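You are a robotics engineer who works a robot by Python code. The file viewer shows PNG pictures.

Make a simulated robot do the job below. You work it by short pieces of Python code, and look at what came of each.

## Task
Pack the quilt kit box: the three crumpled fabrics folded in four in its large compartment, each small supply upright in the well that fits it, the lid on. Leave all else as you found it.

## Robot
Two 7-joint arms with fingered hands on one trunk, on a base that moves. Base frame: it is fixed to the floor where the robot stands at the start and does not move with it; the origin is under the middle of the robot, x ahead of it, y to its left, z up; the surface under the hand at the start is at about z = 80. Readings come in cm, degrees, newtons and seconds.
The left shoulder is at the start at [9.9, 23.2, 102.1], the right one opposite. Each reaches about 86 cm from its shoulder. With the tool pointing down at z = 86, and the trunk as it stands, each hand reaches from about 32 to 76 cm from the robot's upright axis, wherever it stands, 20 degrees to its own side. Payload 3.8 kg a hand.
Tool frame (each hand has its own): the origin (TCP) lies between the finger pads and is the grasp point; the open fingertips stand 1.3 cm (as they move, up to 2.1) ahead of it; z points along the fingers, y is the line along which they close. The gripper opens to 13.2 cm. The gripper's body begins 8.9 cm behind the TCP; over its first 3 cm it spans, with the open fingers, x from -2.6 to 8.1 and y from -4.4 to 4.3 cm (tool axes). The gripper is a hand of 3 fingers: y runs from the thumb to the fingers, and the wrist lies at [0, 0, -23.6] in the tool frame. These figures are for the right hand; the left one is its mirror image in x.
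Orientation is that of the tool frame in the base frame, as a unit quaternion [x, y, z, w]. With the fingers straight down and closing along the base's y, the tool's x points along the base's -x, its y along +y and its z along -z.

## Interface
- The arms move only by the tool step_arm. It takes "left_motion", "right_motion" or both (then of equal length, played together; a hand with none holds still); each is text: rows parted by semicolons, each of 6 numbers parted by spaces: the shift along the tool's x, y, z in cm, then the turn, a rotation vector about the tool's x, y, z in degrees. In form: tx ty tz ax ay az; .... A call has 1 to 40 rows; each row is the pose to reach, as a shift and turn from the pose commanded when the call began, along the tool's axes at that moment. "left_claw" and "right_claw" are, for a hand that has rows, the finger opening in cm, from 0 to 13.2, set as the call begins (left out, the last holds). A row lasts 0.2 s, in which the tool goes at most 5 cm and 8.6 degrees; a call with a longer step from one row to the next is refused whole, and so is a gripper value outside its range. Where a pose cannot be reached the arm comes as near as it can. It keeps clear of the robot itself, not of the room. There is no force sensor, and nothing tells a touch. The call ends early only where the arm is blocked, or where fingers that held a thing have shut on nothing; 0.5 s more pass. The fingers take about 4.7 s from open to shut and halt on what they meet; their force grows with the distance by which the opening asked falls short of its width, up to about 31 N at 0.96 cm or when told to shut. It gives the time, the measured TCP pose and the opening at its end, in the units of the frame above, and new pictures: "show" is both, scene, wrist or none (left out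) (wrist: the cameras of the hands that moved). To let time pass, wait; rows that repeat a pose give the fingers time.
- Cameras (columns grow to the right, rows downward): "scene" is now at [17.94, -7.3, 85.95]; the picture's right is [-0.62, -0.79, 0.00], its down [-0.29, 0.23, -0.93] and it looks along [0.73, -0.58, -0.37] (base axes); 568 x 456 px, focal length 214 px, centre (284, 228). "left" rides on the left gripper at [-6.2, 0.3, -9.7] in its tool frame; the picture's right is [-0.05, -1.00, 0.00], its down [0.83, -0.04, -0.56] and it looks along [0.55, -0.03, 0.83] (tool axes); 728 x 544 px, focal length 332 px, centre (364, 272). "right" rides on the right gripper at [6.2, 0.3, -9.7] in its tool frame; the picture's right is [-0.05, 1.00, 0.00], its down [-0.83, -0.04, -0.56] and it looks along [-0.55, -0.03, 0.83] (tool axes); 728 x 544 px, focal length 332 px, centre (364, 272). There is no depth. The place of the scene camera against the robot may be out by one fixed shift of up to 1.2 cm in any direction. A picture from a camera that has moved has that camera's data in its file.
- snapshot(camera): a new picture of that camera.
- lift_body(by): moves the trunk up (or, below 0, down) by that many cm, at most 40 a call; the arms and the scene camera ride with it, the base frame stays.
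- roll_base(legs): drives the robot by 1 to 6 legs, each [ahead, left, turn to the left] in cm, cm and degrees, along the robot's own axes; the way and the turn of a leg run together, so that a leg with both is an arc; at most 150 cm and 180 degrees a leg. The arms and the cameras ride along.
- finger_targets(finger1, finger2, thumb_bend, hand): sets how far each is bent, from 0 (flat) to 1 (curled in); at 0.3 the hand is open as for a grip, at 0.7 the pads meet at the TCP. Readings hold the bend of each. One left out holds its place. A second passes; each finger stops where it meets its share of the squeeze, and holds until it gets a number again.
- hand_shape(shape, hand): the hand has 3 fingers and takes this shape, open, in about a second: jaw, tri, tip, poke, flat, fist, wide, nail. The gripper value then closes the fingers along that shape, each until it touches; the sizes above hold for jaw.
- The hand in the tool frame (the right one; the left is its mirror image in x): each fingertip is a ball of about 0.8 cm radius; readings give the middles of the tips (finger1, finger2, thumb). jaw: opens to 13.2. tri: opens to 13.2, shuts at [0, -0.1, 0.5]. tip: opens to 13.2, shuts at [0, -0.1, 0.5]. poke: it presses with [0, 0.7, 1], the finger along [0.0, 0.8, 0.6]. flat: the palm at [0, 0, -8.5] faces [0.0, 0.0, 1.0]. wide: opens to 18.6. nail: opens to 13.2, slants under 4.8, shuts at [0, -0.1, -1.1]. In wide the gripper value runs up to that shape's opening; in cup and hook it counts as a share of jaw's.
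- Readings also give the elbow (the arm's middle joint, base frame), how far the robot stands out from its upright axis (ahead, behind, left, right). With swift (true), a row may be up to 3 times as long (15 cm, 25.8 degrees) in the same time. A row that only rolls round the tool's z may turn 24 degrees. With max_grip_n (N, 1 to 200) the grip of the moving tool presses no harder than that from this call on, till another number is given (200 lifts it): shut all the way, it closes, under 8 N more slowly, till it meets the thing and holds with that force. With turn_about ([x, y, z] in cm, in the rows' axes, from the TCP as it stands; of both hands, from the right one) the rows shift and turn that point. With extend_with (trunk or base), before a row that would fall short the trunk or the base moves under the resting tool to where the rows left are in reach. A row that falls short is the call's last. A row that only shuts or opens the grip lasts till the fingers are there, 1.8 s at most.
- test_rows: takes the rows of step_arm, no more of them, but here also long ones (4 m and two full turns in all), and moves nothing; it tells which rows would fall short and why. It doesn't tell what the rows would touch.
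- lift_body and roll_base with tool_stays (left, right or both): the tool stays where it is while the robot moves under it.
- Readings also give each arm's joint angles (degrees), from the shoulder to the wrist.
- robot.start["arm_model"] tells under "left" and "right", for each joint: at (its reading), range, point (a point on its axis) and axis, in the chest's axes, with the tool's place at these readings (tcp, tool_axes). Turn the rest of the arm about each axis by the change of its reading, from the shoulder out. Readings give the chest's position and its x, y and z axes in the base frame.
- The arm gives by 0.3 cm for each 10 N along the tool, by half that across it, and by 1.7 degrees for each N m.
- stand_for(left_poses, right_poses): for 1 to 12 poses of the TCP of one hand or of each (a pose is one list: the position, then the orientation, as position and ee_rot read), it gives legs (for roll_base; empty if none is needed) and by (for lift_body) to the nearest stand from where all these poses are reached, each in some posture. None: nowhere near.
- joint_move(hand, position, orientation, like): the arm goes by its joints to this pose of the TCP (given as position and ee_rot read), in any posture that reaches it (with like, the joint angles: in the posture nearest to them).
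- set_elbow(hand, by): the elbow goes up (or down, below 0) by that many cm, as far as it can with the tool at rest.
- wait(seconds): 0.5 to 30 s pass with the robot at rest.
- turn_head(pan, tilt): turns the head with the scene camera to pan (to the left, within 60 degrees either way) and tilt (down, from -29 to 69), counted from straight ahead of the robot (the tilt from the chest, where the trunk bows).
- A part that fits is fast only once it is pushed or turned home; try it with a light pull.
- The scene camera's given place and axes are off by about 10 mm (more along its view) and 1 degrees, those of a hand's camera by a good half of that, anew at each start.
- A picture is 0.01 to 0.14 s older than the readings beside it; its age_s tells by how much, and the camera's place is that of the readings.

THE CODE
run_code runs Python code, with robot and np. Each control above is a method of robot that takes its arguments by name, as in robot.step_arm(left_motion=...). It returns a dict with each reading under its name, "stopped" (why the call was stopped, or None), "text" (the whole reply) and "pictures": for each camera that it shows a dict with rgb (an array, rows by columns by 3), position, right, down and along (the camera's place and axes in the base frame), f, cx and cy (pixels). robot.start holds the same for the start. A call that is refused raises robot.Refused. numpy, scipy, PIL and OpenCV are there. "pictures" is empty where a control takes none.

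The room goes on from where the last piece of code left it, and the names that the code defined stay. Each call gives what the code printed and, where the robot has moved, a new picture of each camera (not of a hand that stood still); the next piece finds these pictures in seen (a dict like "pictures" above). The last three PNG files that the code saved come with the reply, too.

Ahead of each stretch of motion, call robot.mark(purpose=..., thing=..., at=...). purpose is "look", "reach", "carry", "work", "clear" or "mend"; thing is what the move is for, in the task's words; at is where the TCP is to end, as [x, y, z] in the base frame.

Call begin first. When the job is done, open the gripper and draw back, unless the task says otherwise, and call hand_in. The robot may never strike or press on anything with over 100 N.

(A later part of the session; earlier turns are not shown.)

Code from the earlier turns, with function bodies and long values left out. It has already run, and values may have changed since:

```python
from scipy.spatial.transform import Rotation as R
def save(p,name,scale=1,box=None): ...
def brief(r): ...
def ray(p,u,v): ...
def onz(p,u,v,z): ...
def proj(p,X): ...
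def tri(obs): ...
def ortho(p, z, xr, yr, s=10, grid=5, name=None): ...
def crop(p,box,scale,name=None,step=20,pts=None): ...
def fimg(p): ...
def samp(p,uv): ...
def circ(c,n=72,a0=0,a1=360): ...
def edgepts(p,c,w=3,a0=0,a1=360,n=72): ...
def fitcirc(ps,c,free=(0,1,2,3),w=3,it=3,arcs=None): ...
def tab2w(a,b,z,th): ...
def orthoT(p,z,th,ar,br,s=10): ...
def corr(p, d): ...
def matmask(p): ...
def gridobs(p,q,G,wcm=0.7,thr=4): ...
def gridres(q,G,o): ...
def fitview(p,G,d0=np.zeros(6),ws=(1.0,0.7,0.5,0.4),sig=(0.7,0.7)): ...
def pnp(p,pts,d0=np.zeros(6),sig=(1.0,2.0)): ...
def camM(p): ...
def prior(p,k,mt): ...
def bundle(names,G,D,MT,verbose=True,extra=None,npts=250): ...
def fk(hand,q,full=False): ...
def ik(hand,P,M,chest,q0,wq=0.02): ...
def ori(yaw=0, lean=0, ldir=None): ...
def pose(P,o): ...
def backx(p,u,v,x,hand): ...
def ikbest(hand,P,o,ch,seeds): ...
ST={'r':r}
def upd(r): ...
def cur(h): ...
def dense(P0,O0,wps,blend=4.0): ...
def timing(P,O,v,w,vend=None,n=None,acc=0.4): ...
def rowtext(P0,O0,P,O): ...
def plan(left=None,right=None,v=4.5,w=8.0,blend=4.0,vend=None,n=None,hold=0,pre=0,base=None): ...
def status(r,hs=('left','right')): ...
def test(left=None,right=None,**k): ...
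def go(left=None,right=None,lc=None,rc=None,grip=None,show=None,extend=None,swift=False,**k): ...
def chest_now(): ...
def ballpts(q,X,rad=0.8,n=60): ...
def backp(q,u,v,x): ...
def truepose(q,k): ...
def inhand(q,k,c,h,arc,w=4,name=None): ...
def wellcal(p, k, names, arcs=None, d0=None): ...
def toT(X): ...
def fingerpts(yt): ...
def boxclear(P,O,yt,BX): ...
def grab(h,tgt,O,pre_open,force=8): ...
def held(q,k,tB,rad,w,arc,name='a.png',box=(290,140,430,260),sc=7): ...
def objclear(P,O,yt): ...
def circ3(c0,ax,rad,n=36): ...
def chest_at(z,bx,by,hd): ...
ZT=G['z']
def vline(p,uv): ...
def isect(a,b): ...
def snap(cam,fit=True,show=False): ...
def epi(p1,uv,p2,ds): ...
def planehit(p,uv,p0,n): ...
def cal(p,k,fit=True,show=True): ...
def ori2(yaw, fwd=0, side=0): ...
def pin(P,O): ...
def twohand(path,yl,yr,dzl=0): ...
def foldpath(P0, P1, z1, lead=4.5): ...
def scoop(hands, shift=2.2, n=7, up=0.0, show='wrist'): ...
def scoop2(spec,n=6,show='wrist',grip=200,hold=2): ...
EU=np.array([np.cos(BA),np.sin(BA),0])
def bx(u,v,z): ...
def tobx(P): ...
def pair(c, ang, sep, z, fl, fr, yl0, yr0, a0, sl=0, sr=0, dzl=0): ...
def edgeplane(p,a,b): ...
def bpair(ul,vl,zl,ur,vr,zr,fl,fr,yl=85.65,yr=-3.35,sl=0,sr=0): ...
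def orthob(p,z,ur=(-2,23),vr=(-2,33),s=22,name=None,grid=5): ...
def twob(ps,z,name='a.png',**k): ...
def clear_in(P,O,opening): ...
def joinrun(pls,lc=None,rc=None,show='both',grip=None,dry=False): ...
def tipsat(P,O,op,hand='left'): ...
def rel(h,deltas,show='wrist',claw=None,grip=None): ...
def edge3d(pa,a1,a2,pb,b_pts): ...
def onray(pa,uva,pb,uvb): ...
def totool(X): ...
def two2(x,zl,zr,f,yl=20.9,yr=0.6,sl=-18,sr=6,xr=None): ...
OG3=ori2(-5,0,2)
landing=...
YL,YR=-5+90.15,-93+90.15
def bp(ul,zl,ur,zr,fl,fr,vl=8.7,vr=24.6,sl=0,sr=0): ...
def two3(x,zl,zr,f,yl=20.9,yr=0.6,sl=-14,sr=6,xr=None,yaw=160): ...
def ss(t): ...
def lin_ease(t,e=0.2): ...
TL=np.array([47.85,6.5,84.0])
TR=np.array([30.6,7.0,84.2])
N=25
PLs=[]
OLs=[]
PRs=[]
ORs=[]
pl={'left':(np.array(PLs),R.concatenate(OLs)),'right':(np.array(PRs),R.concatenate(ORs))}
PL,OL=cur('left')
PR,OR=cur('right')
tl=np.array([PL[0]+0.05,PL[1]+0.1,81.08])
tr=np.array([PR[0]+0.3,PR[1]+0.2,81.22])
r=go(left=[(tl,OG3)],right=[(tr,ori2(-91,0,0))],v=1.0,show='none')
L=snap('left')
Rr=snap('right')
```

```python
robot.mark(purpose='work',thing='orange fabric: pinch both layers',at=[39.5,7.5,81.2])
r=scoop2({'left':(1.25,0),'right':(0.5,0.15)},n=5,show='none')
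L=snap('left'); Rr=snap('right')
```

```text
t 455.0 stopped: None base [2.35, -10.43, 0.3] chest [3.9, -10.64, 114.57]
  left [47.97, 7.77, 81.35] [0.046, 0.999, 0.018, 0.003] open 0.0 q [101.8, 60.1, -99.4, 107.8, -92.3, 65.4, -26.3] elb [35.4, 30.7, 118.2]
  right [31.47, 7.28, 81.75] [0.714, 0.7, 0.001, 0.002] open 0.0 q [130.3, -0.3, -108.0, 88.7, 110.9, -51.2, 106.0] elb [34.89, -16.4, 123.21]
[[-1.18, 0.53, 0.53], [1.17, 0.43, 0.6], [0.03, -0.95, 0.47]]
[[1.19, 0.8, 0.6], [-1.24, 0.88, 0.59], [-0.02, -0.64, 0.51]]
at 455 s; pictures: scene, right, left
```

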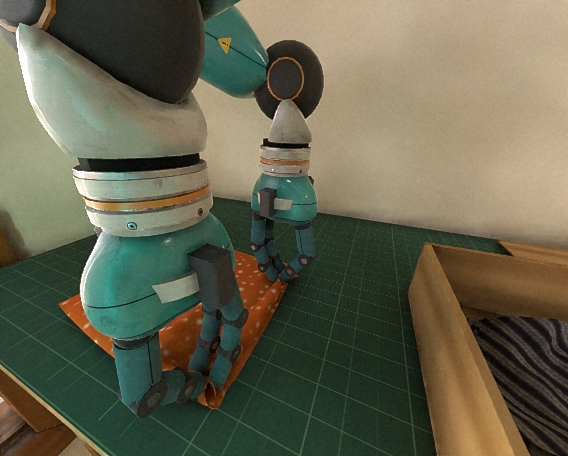

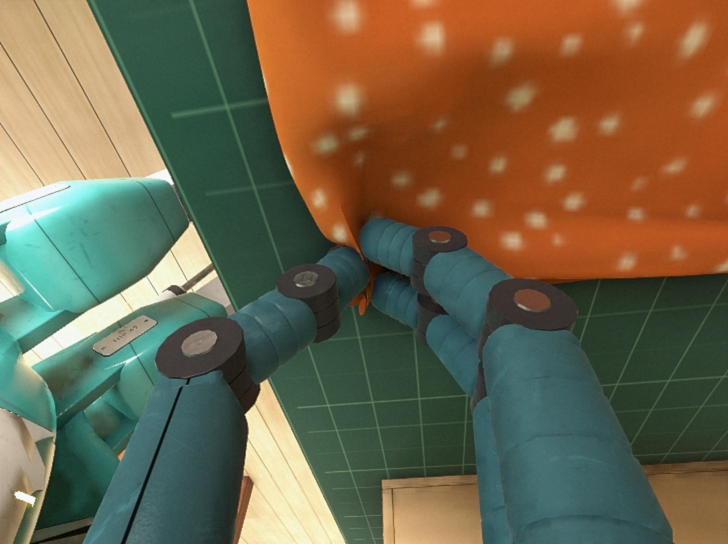

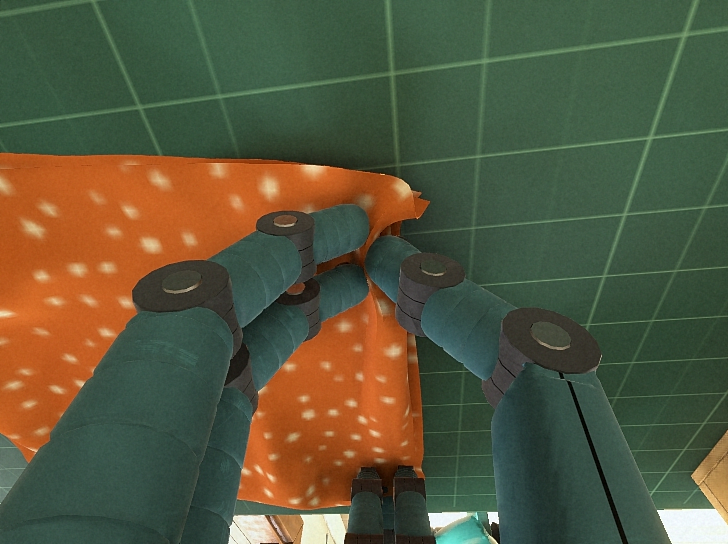

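```python
PL,OL=cur('left'); PR,OR=cur('right')
robot.mark(purpose='carry',thing='half-folded orange fabric',at=[40,7.5,88.4])
r=go(left=[(PL+[0.3,0.2,7.1],OL)],right=[(PR+[0.7,0.2,6.9],OR)],v=1.6,show='none')
S=snap('scene'); L=snap('left'); Rr=snap('right')
```

```text
t 457.2 stopped: None base [2.34, -10.42, 0.3] chest [3.92, -10.62, 114.59]
  left [48.3, 8.06, 88.25] [0.046, 0.999, 0.018, 0.002] open 0.0 q [108.3, 64.3, -96.5, 110.0, -85.0, 71.4, -29.0] elb [34.12, 31.58, 121.91]
  right [32.09, 7.45, 88.35] [0.713, 0.701, -0.002, 0.002] open 0.0 q [135.3, 4.8, -102.5, 90.2, 116.4, -57.1, 102.5] elb [34.6, -18.0, 127.2]
    left rows 7 err [ 0.03  0.09 -0.2 ] deg 0.11
    right rows 7 err [-0.08 -0.03 -0.3 ] deg 0.38
at 457 s; pictures: scene, right, left
```

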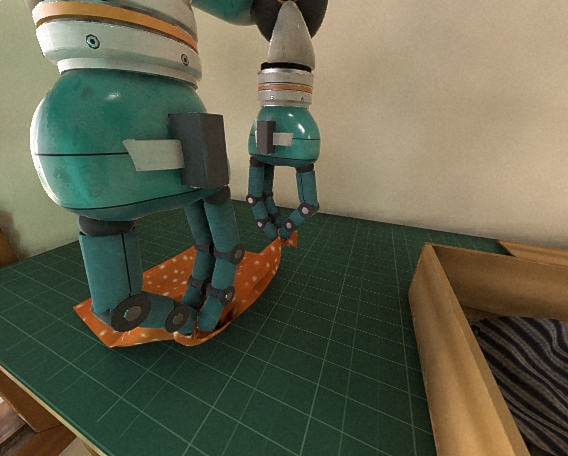

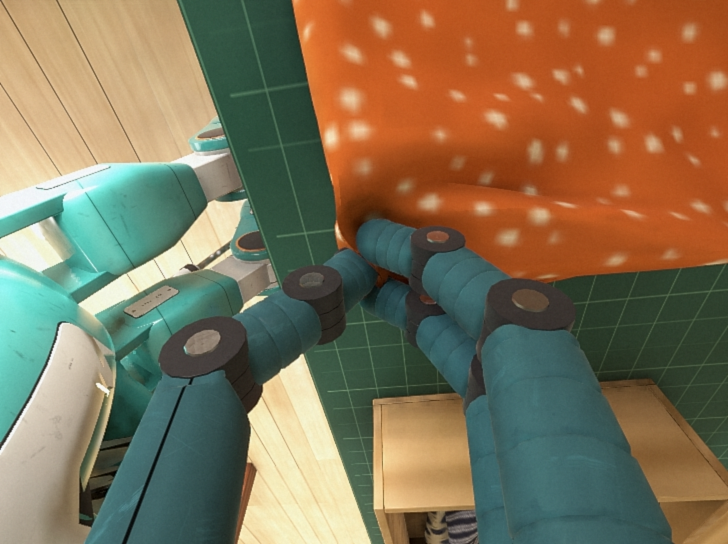

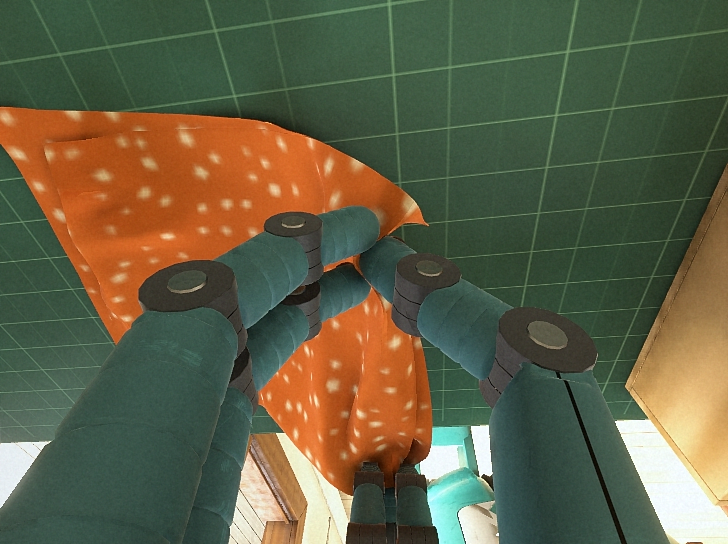

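```python
crop(S,(150,210,320,360),7,'a.png')
print(ST['r']['left_fingertips'],ST['r']['right_fingertips'])
PL,OL=cur('left'); PR,OR=cur('right'); d=PL-PR; print(np.linalg.norm(d),np.degrees(np.arctan2(d[1],d[0])))
```

```text
[[-1.22, 0.17, 0.46], [1.23, 0.41, 0.48], [-0.03, -0.7, 0.42]] [[1.15, 0.59, 0.55], [-1.21, 0.55, 0.53], [0.03, -0.27, 0.25]]
16.22178165307374 2.155085857567493
at 457 s; pictures: a.png
```

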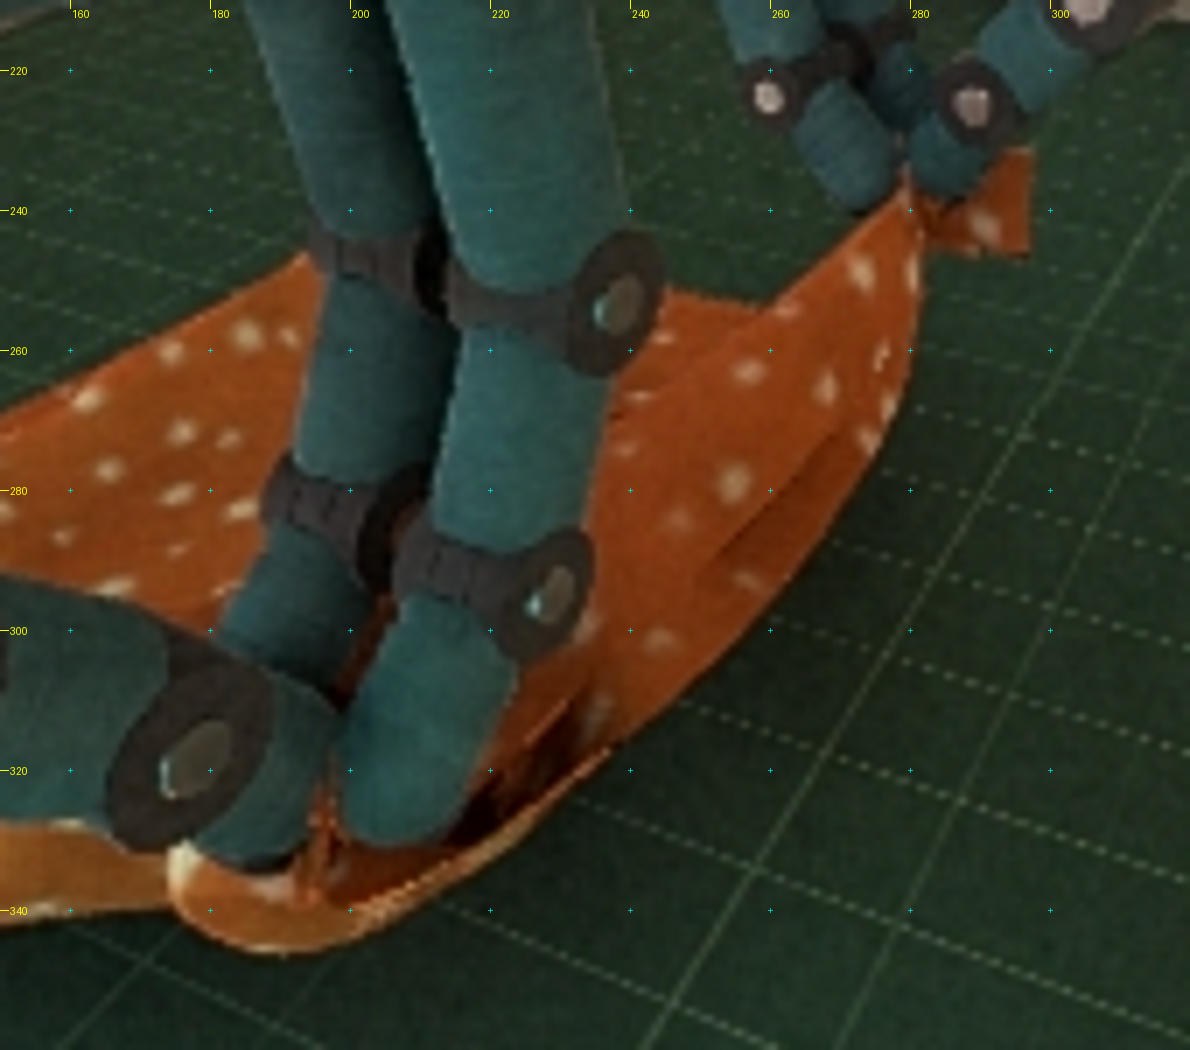

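```python
YL,YR=87.5,1.0; SEP=16.1
wps=[((41.0,8),7,98,3,3),((42.3,6),22,110,13,16),((45.3,-3),50,117,22,25),((48.7,-17),80,117,27,28)]
W3=[pair(c,a_,SEP,z,f1,f2,-5,-91.3,2.15) for c,a_,z,f1,f2 in wps]
W3+=[bpair(17,8.4,115.5,17.6,24.5,115.5,27,29,YL,YR),bpair(17.6,8.5,111.5,18.4,24.6,111.5,27,31,YL,YR)]
test(left=[w[0] for w in W3],right=[w[1] for w in W3],v=3.2,w=7,vend=1.0)
for h,k in (('left',0),('right',1)):
    q=np.array(ST['r'][h+'_joint angles'])
    for w_ in W3:
        q,e,p_=ik(h,w_[k][0],w_[k][1].as_matrix(),chest_now(),q); print(h,w_[k][0].round(1),q.round(0),round(e,2),'elb',p_[3].round(0))
```

```text
23 rows: every row is in reach
left fingertips at the last pose, as now bent (base frame): [[50.6, -18.1, 111.4], [50.4, -20.5, 111.3], [51.4, -19.3, 111.9]]
right fingertips at the last pose, as now bent (base frame): [[51.6, -34.9, 110.8], [53.7, -34.8, 112.0], [52.6, -35.7, 111.6]]
left [49.   9.  98.4] [117.  71. -91. 111. -76.  79. -28.] 0.0 elb [ 31.  33. 126.]
left [ 49.7   9.  110.4] [129.  76. -87. 111. -73.  86. -13.] 0.0 elb [ 28.  34. 131.]
left [ 50.3   3.2 117.4] [139.  68. -86. 108. -74.  87.  22.] 0.0 elb [ 29.  30. 135.]
left [ 49.9  -9.1 117.4] [144.  49. -88. 102. -77.  83.  65.] 0.0 elb [ 32.  20. 138.]
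left [ 49.9 -19.3 115.9] [146.  32. -89.  87. -76.  82.  85.] 0.0 elb [ 33.  10. 138.]
left [ 50.5 -19.4 111.9] [143.  31. -91.  91. -80.  78.  89.] 0.0 elb [ 34.  10. 136.]
right [33.   7.  98.4] [143.  12. -95.  92. 121. -66.  96.] 0.0 elb [ 33. -21. 133.]
right [ 34.7   3.  110.4] [153.  24. -89.  99. 119. -76.  83.] 0.0 elb [ 30. -26. 140.]
right [ 39.9  -9.2 117.4] [153.  47. -87. 112. 112. -83.  49.] 0.0 elb [ 29. -39. 141.]
right [ 47.1 -24.9 117.4] [145.  74. -89. 120. 103. -84.  -0.] 0.0 elb [ 26. -53. 136.]
right [ 51.7 -35.3 115.9] [139.  88. -92. 117.  98. -81. -35.] 0.0 elb [ 22. -59. 132.]
right [ 52.5 -35.4 111.9] [135.  89. -95. 121.  91. -75. -32.] 0.0 elb [ 23. -59. 131.]
at 457 s; pictures: scene
```

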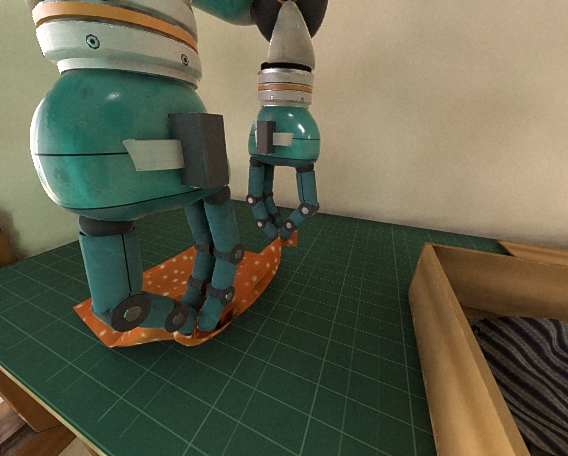

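```python
robot.mark(purpose='carry',thing='half-folded orange fabric',at=[51.5,-27.4,111.9])
r=go(left=[w[0] for w in W3],right=[w[1] for w in W3],v=3.2,w=7,vend=1.0,show='none')
r=upd(robot.turn_head(pan=-25,tilt=25)); S=snap('scene'); L=snap('left'); Rr=snap('right'); save(S,'s.png',2)
```

```text
t 462.5 stopped: None base [2.35, -10.42, 0.3] chest [3.98, -10.58, 114.56]
  left [50.61, -19.34, 111.91] [0.691, -0.685, 0.165, -0.164] open 0.0 q [142.7, 30.8, -90.7, 90.2, -79.8, 79.1, 88.7] elb [34.09, 9.8, 135.9]
  right [52.46, -35.34, 111.83] [-0.033, 0.962, -0.009, 0.27] open 0.0 q [130.3, 89.0, -89.1, 122.0, 90.5, -76.3, -31.4] elb [22.9, -59.71, 129.69]
    left rows 23 err [0.15 0.04 0.01] deg 0.18
    right rows 23 err [-0.07  0.02 -0.06] deg 0.36
cal R dev [0. 0. 0. 0. 0. 0.] n 0 res None REJECTED
at 464 s; pictures: scene, right, left, s.png
```

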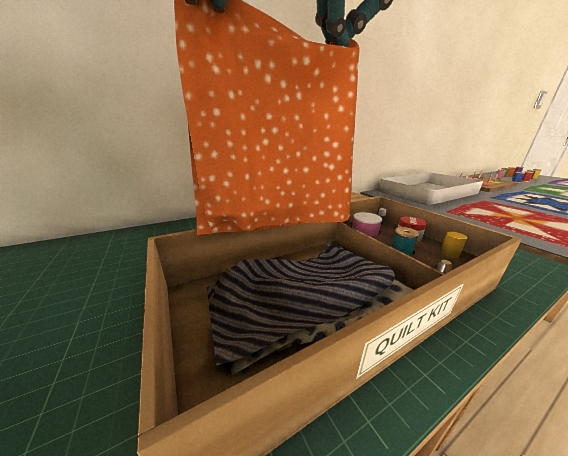

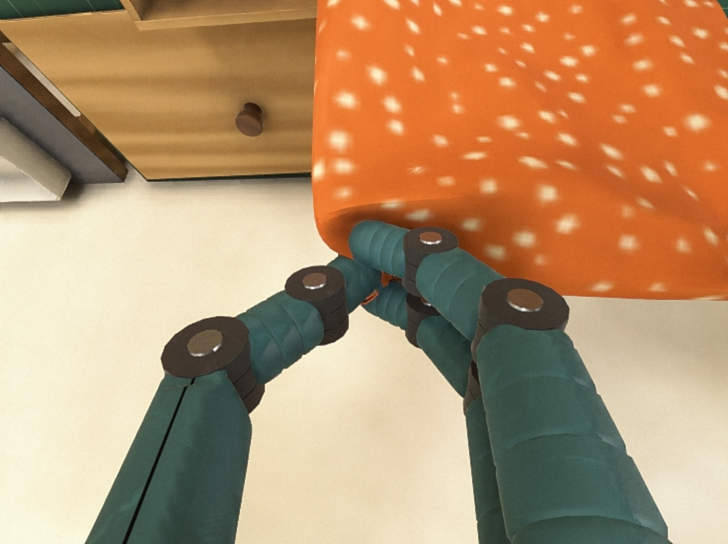

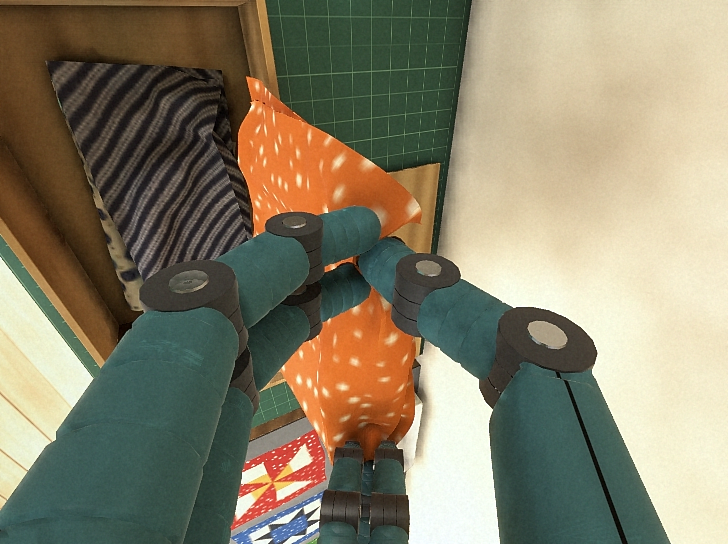

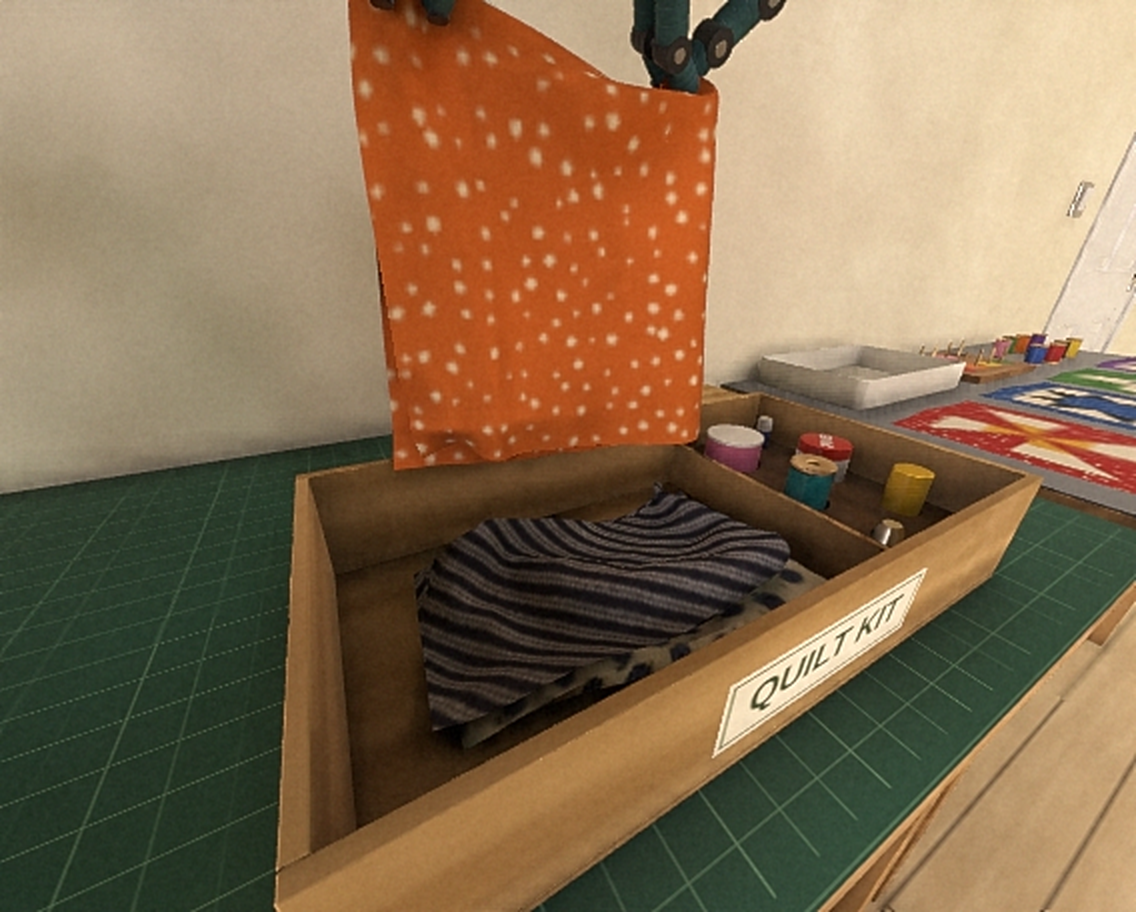

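```python
crop(S,(170,200,400,300),5,'a.png'); crop(L,(200,50,330,200),7,'b.png')
X,res=tri([(S,197.5,234.5),(L,247.5,77)]); print('hem left',tobx(X),res)
for uv in [(348,220),(300,224),(250,230),(215,233)]:
    print(uv,[tobx(planehit(S,uv,bx(u,0,0),EU)).round(1).tolist() for u in (16,17.5,19,20.5)])
print('pinches',tobx(cur('left')[0]),tobx(cur('right')[0]))
for uv in [(315,0),(316,60)]: print(uv,[tobx(onz(Rr,*uv,z)).round(1).tolist() for z in (88,92,96,100)])
for uv in [(239,150),(252,215),(280,375)]: print(uv,[tobx(onz(L,*uv,z)).round(1).tolist() for z in (88,92,96)])
```

```text
hem left [19.33  4.88 89.  ] [array([-0.1,  0. ]), array([0. , 0.2])]
(348, 220) [[16.0, 27.8, 88.0], [17.5, 29.4, 87.1], [19.0, 31.0, 86.3], [20.5, 32.6, 85.4]]
(300, 224) [[16.0, 18.3, 89.1], [17.5, 19.3, 88.3], [19.0, 20.3, 87.6], [20.5, 21.3, 86.8]]
(250, 230) [[16.0, 10.8, 89.8], [17.5, 11.3, 89.0], [19.0, 11.8, 88.3], [20.5, 12.3, 87.6]]
(215, 233) [[16.0, 6.5, 90.3], [17.5, 6.7, 89.6], [19.0, 7.0, 88.9], [20.5, 7.3, 88.2]]
pinches [ 17.51   8.48 111.88] [ 18.04  24.56 111.81]
(315, 0) [[21.1, 28.8, 88.0], [19.2, 28.1, 92.0], [17.4, 27.3, 96.0], [15.5, 26.6, 100.0]]
(316, 60) [[25.5, 29.6, 88.0], [23.0, 28.8, 92.0], [20.5, 27.9, 96.0], [18.1, 27.1, 100.0]]
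(239, 150) [[17.5, 10.5, 88.0], [17.1, 9.5, 92.0], [16.6, 8.5, 96.0]]
(252, 215) [[17.3, 16.9, 88.0], [16.9, 15.1, 92.0], [16.5, 13.3, 96.0]]
(280, 375) [[16.0, 41.6, 88.0], [15.7, 36.8, 92.0], [15.5, 31.9, 96.0]]
at 464 s; pictures: a.png, b.png
```

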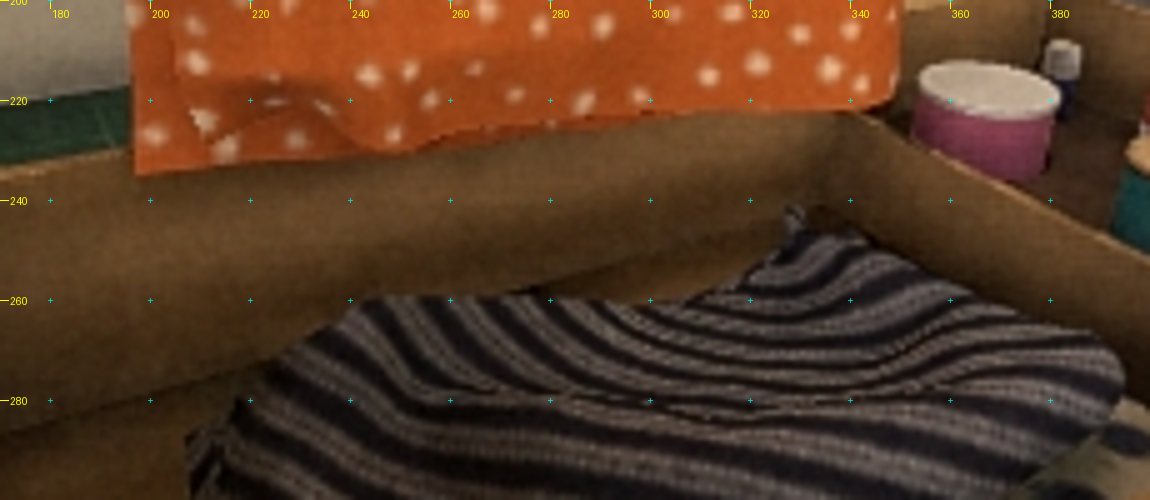

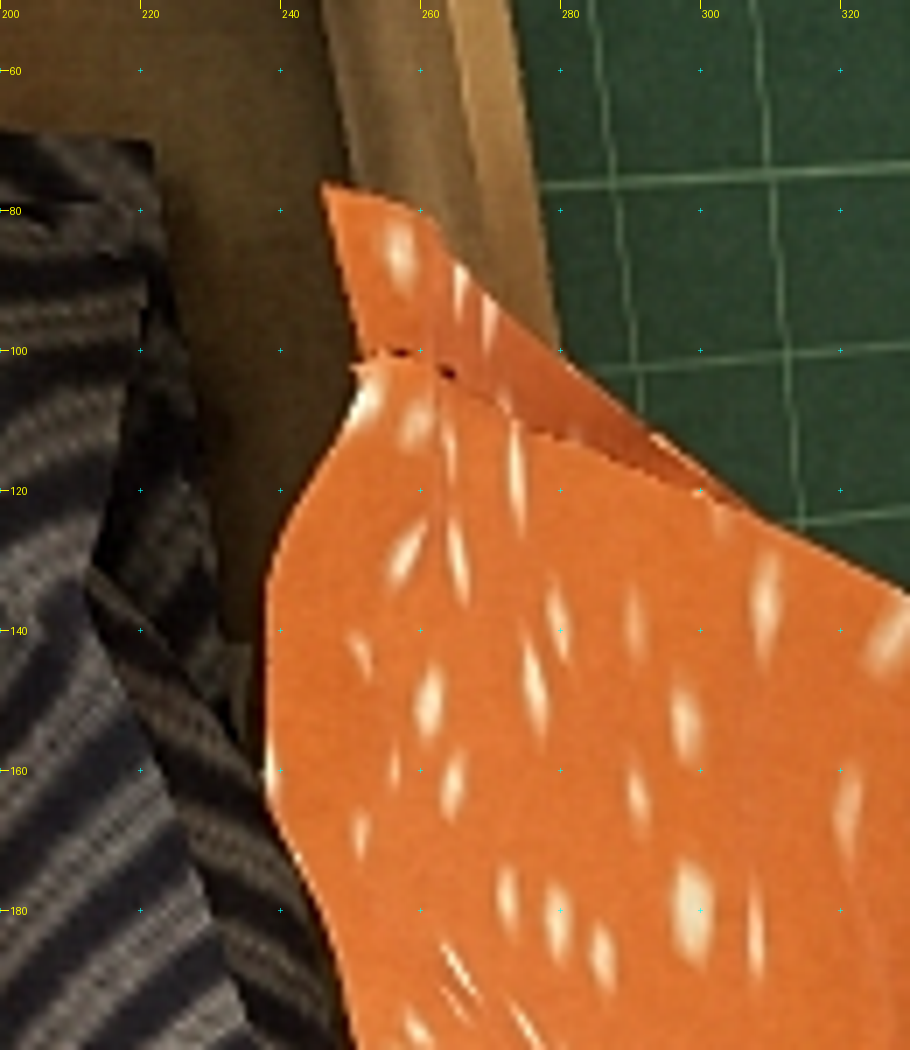

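```python
def bq(ul,zl,ur,zr,fl,fr,sl=0,sr=0): return bp(ul,zl,ur,zr,fl,fr,vl=7.9,vr=23.8,sl=sl,sr=sr)
W4=[bq(17.7,110,20.2,110.3,27,33),bq(17.8,107.2,20.9,107.8,27,34)]
robot.mark(purpose='carry',thing='orange fabric into the large compartment',at=W4[-1][0][0].round(1).tolist())
r=go(left=[w[0] for w in W4],right=[w[1] for w in W4],v=1.2,show='none')
S=snap('scene'); L=snap('left'); Rr=snap('right'); crop(S,(150,170,420,380),4,'a.png')
```

```text
t 465.7 stopped: None base [2.35, -10.42, 0.3] chest [3.99, -10.59, 114.52]
  left [50.59, -18.73, 107.58] [0.736, -0.635, 0.179, -0.152] open 0.0 q [140.0, 31.1, -93.3, 95.4, -84.0, 75.1, 101.3] elb [35.1, 10.31, 134.4]
  right [54.98, -34.38, 108.22] [-0.099, 0.952, -0.033, 0.289] open 0.0 q [127.3, 85.7, -93.2, 122.2, 82.4, -70.3, -34.6] elb [24.81, -58.79, 129.09]
    left rows 6 err [-0.02  0.03 -0.02] deg 0.27
    right rows 6 err [ 0.04 -0.02  0.05] deg 0.38
cal R dev [0. 0. 0. 0. 0. 0.] n 0 res None REJECTED
at 466 s; pictures: scene, right, left, a.png
```

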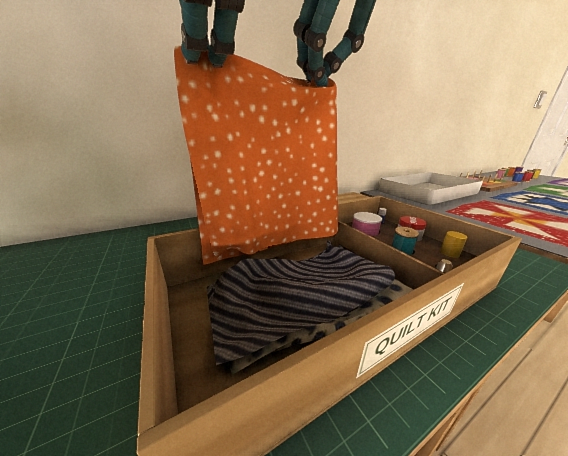

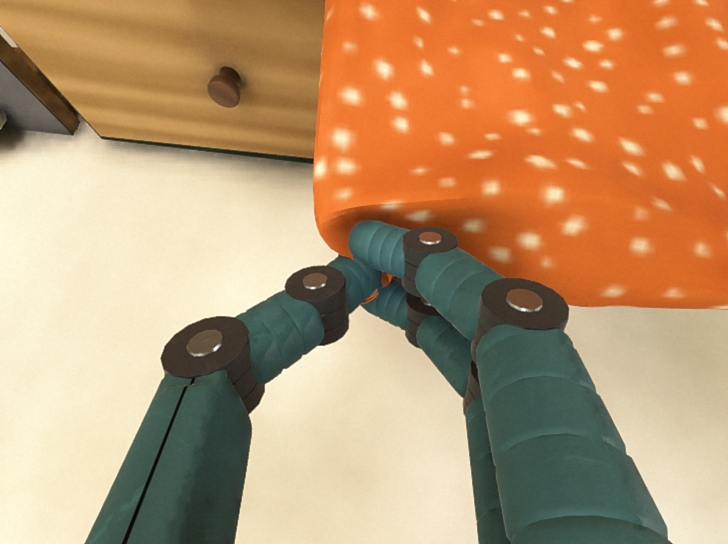

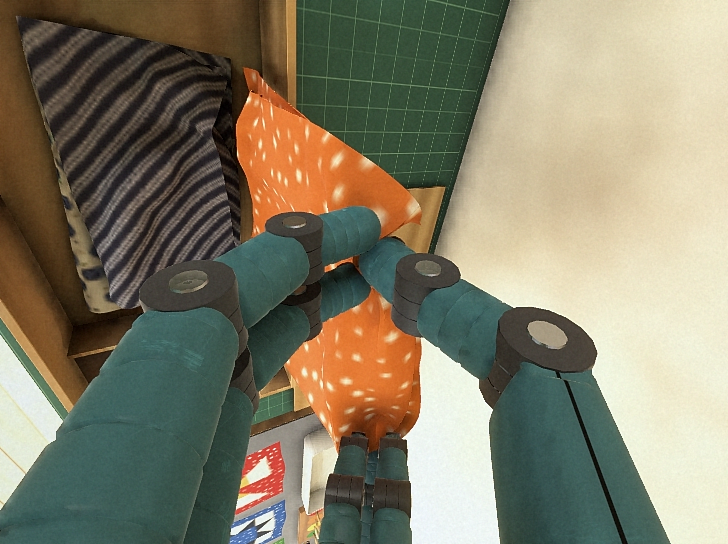

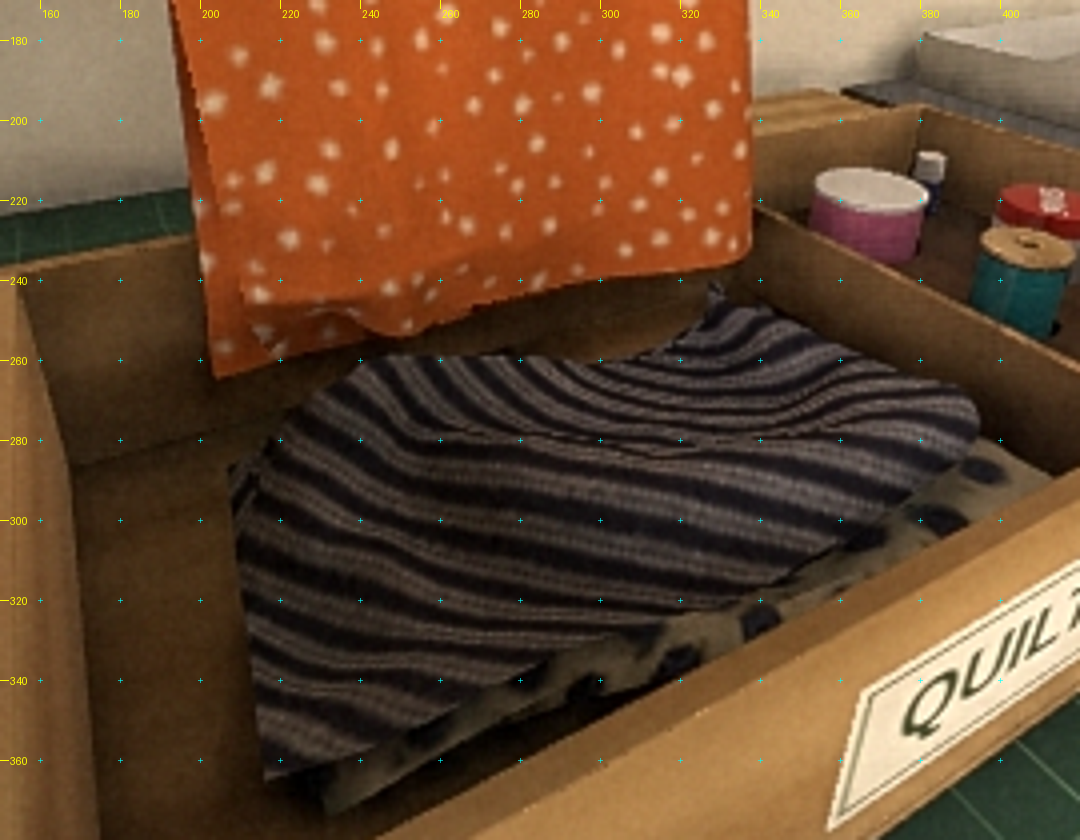

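```python
crop(L,(0,0,300,330),3,'a.png')
for nm,a_,b_ in [('hem L',(204,264),(246,68)),('pucker',(241,259),(211,128)),('near L',(216,364),(17,17)),('far L',(207,287),(231,59)),('near R',(393,272),(116,303))]:
    X,res=tri([(S,*a_),(L,*b_)]); print(nm,tobx(X).round(1),np.round(res,1).tolist())
for uv in [(300,261),(329,242),(270,258)]: print(uv,[tobx(planehit(S,uv,bx(u,0,0),EU)).round(1).tolist() for u in (14,15.5,17)])
for uv in [(337,235),(300,239),(250,254)]: print(uv,[tobx(planehit(S,uv,bx(u,0,0),EU)).round(1).tolist() for u in (17,18.5,20)])
```

```text
hem L [19.   5.1 84.6] [[0.0, -0.0], [-0.0, -0.1]]
pucker [15.7  9.2 86. ] [[-0.2, 0.1], [0.0, 0.4]]
near L [ 5.7  3.5 82.8] [[0.5, -0.3], [-0.4, -0.9]]
far L [18.4  4.9 81.1] [[-0.1, 0.0], [0.0, 0.1]]
near R [ 5.2 25.3 85.2] [[-0.9, 0.5], [-0.4, 1.3]]
(300, 261) [[14.0, 17.3, 84.3], [15.5, 18.3, 83.1], [17.0, 19.4, 81.9]]
(329, 242) [[14.0, 22.3, 86.1], [15.5, 23.7, 85.0], [17.0, 25.1, 84.0]]
(270, 258) [[14.0, 12.6, 86.2], [15.5, 13.3, 85.1], [17.0, 14.0, 84.0]]
(337, 235) [[17.0, 26.8, 84.9], [18.5, 28.3, 83.9], [20.0, 29.8, 82.9]]
(300, 239) [[17.0, 19.1, 86.0], [18.5, 20.1, 85.0], [20.0, 21.2, 84.1]]
(250, 254) [[17.0, 10.9, 85.6], [18.5, 11.4, 84.6], [20.0, 12.0, 83.7]]
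at 466 s; pictures: a.png
```

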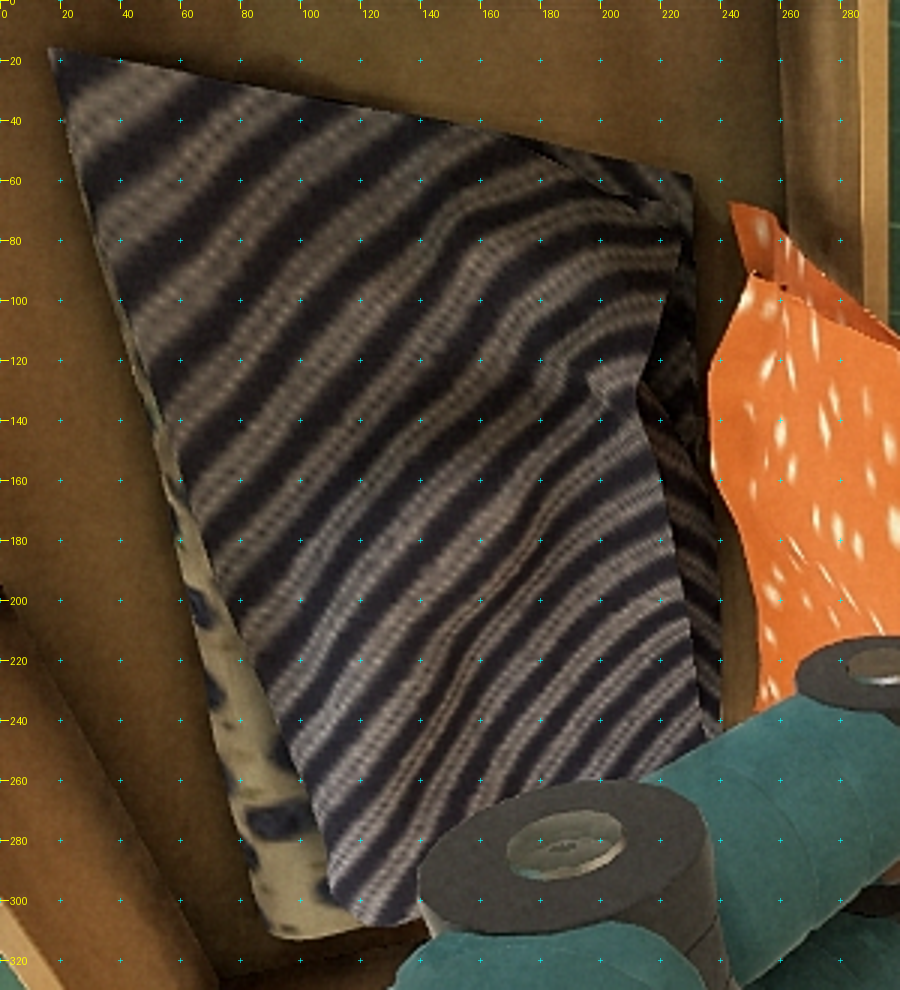

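```python
W5=[bq(*a_) for a_ in [(17.2,106.0,20.4,106.3,27,33),(14.5,104.3,17.2,104.9,25,30),(11.7,102,13.8,103,22,25),(9.1,98.9,10.7,100.3,18,17),(7.5,95.7,8.5,97.5,14,10),(6.9,93.4,7.4,95.3,12,6)]]
print(clear_in(*W5[-1][0],0),clear_in(*W5[-1][1],0))
test(left=[w[0] for w in W5],right=[w[1] for w in W5],v=1.3,blend=2)
robot.mark(purpose='work',thing='orange fabric: lay its lower half on the stack',at=W5[-1][0][0].round(1).tolist())
r=go(left=[w[0] for w in W5],right=[w[1] for w in W5],v=1.3,blend=2,show='none')
S=snap('scene'); L=snap('left'); Rr=snap('right'); twob([L,Rr],84.3); crop(S,(150,170,450,380),4,'b.png')
```

```text
{'near': 6.29, 'far': 13.13, 'left': 7.41, 'div': 22.27, 'thimble': 23.79, 'spool': 23.0, 'ribbon': 24.64} {'near': 8.4, 'far': 13.61, 'left': 21.27, 'div': 11.25, 'thimble': 11.24, 'spool': 10.18, 'ribbon': 12.78}
17 rows: every row is in reach
left fingertips at the last pose, as now bent (base frame): [[39.8, -18.5, 93.5], [39.7, -20.9, 93.3], [40.7, -19.7, 93.7]]
right fingertips at the last pose, as now bent (base frame): [[40.5, -35.3, 95.2], [42.9, -35.0, 95.3], [41.7, -35.7, 95.4]]
t 469.6 stopped: None base [2.35, -10.43, 0.3] chest [3.96, -10.6, 114.57]
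  left [39.82, -19.66, 93.83] [-0.699, 0.708, -0.073, 0.073] open 0.0 q [130.4, 24.2, -95.6, 106.2, -83.5, 68.1, 106.1] elb [37.8, 7.8, 128.59]
  right [41.71, -35.51, 95.65] [-0.025, 0.998, 0.002, 0.053] open 0.0 q [118.5, 88.6, -98.7, 131.7, 96.3, -71.7, -26.9] elb [24.1, -60.39, 126.49]
    left rows 17 err [-0.03 -0.02 -0.01] deg 0.17
    right rows 17 err [ 0.02 -0.06 -0.1 ] deg 0.39
at 470 s; pictures: scene, right, left, a.png, b.png
```

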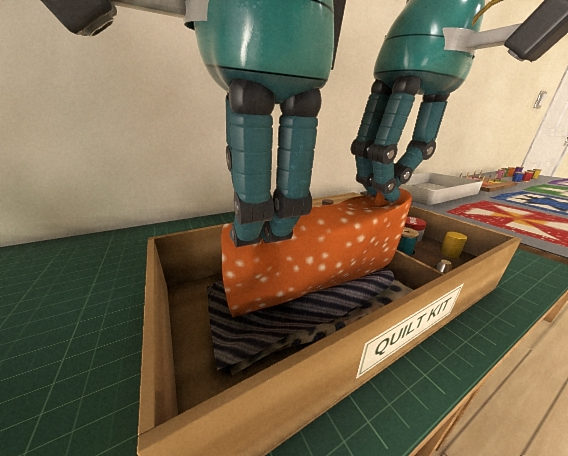

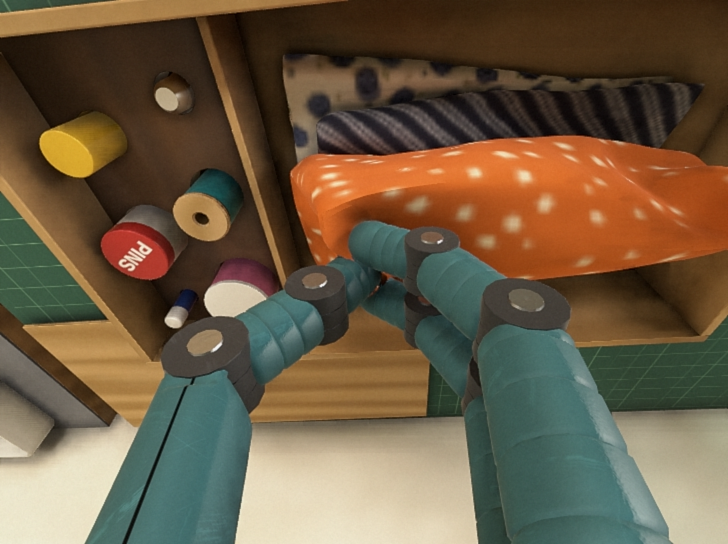

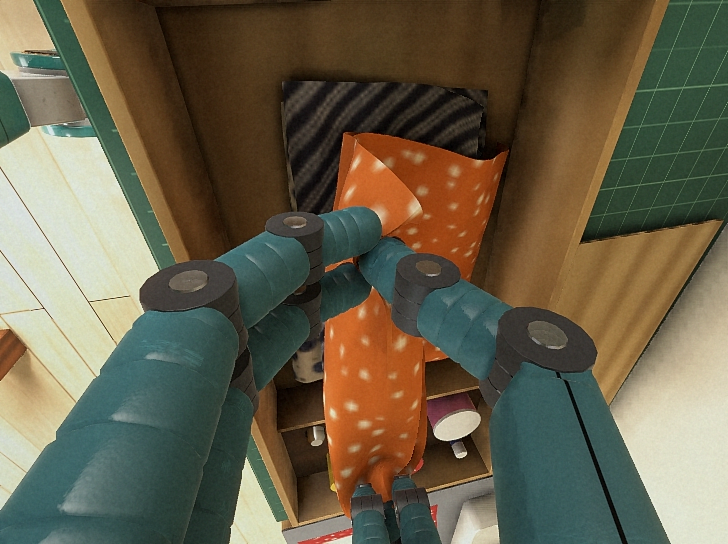

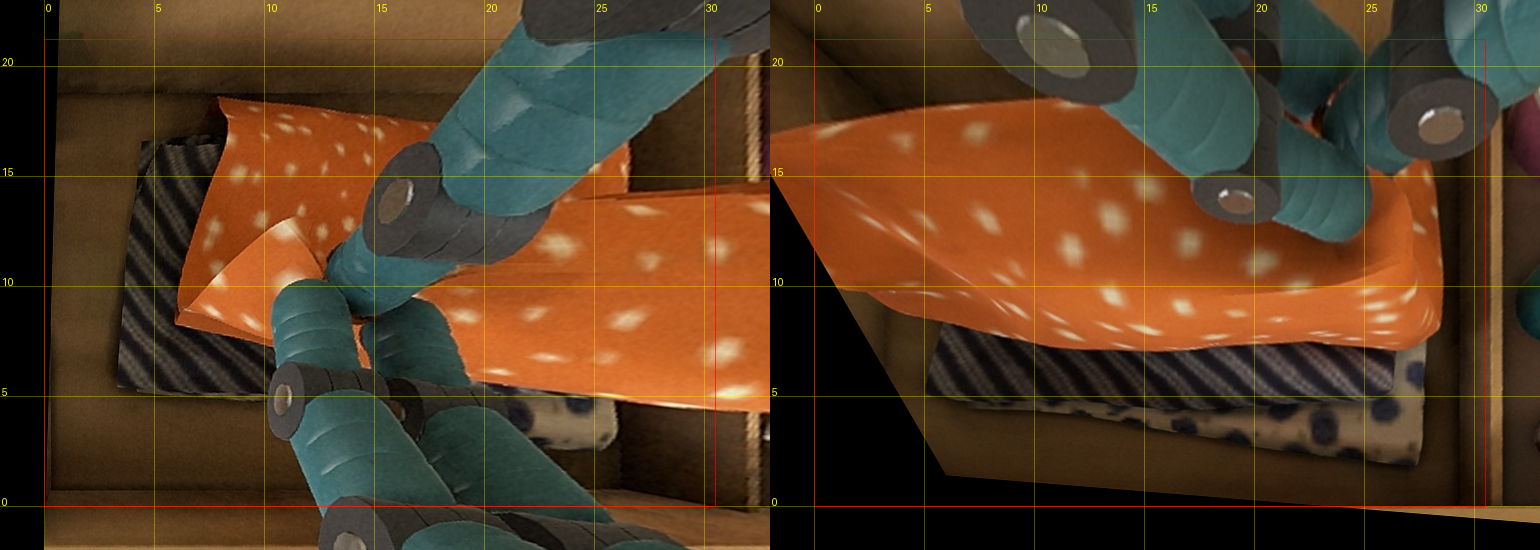

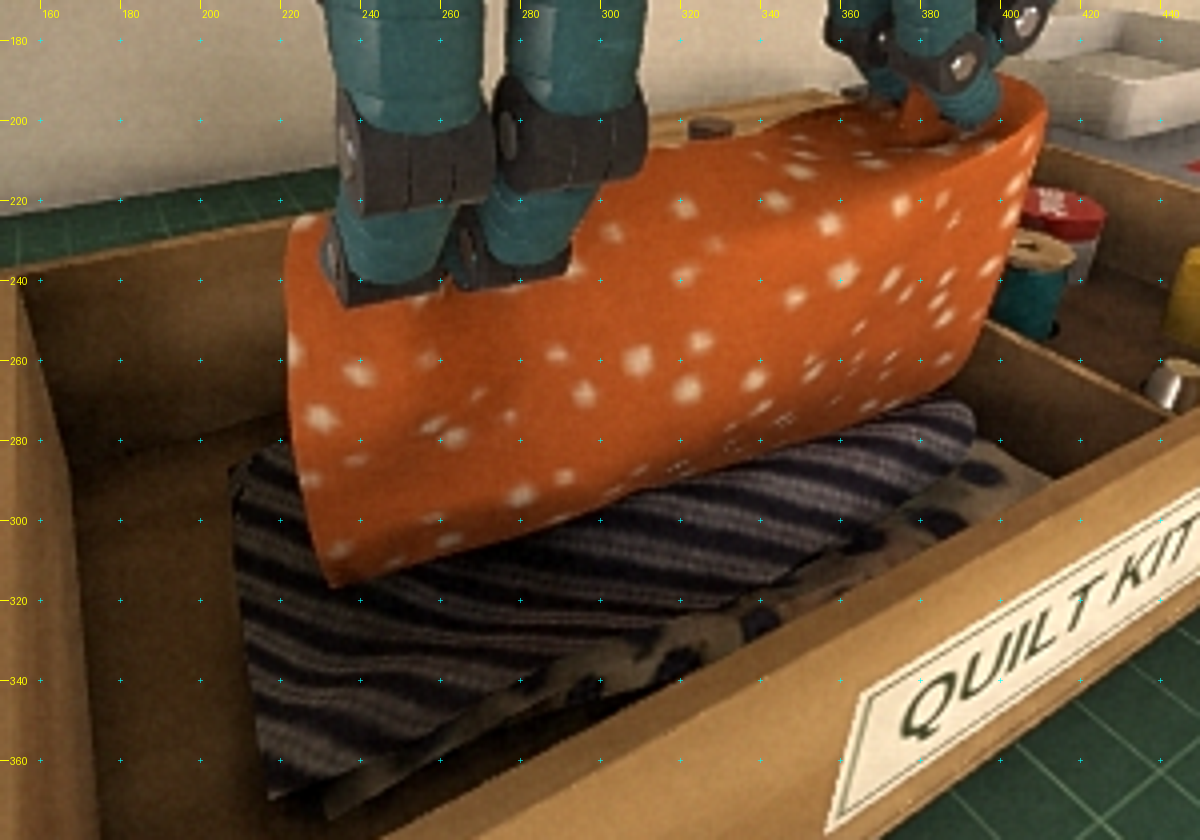

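```python
X,res=tri([(S,233,316),(L,343,133)]); print('crease L',tobx(X).round(1),np.round(res,1).tolist())
for uv in [(508,150),(478,158),(473,292),(446,358)]: print('L',uv,[tobx(onz(L,*uv,z)).round(1).tolist() for z in (83,84.3,85.5)])
for uv in [(291,177),(316,260),(540,136)]: print('R',uv,[tobx(onz(Rr,*uv,z)).round(1).tolist() for z in (83,84.3,85.5,87)])
for uv in [(388,268),(320,288)]: print('S',uv,[tobx(onz(S,*uv,z)).round(1).tolist() for z in (84,85,86)])
crop(L,(300,100,540,380),4,'a.png')
```

```text
crease L [ 8.2  5.8 85. ] [[-0.2, 0.1], [0.0, 0.4]]
L (508, 150) [[19.4, 8.3, 83.0], [18.6, 7.9, 84.3], [17.7, 7.5, 85.5]]
L (478, 158) [[17.3, 8.6, 83.0], [16.6, 8.2, 84.3], [15.9, 7.8, 85.5]]
L (473, 292) [[18.7, 20.2, 83.0], [17.9, 19.0, 84.3], [17.1, 17.9, 85.5]]
L (446, 358) [[17.0, 28.2, 83.0], [16.3, 26.5, 84.3], [15.6, 25.0, 85.5]]
R (291, 177) [[9.0, 28.8, 83.0], [8.4, 28.4, 84.3], [7.9, 28.1, 85.5], [7.3, 27.7, 87.0]]
R (316, 260) [[16.2, 28.3, 83.0], [15.2, 28.0, 84.3], [14.3, 27.7, 85.5], [13.2, 27.3, 87.0]]
R (540, 136) [[7.5, 12.6, 83.0], [7.1, 13.2, 84.3], [6.6, 13.8, 85.5], [6.1, 14.5, 87.0]]
S (388, 268) [[7.2, 27.6, 84.0], [6.4, 26.1, 85.0], [5.5, 24.7, 86.0]]
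S (320, 288) [[8.3, 16.5, 84.0], [7.4, 15.7, 85.0], [6.5, 14.9, 86.0]]
at 470 s; pictures: a.png
```

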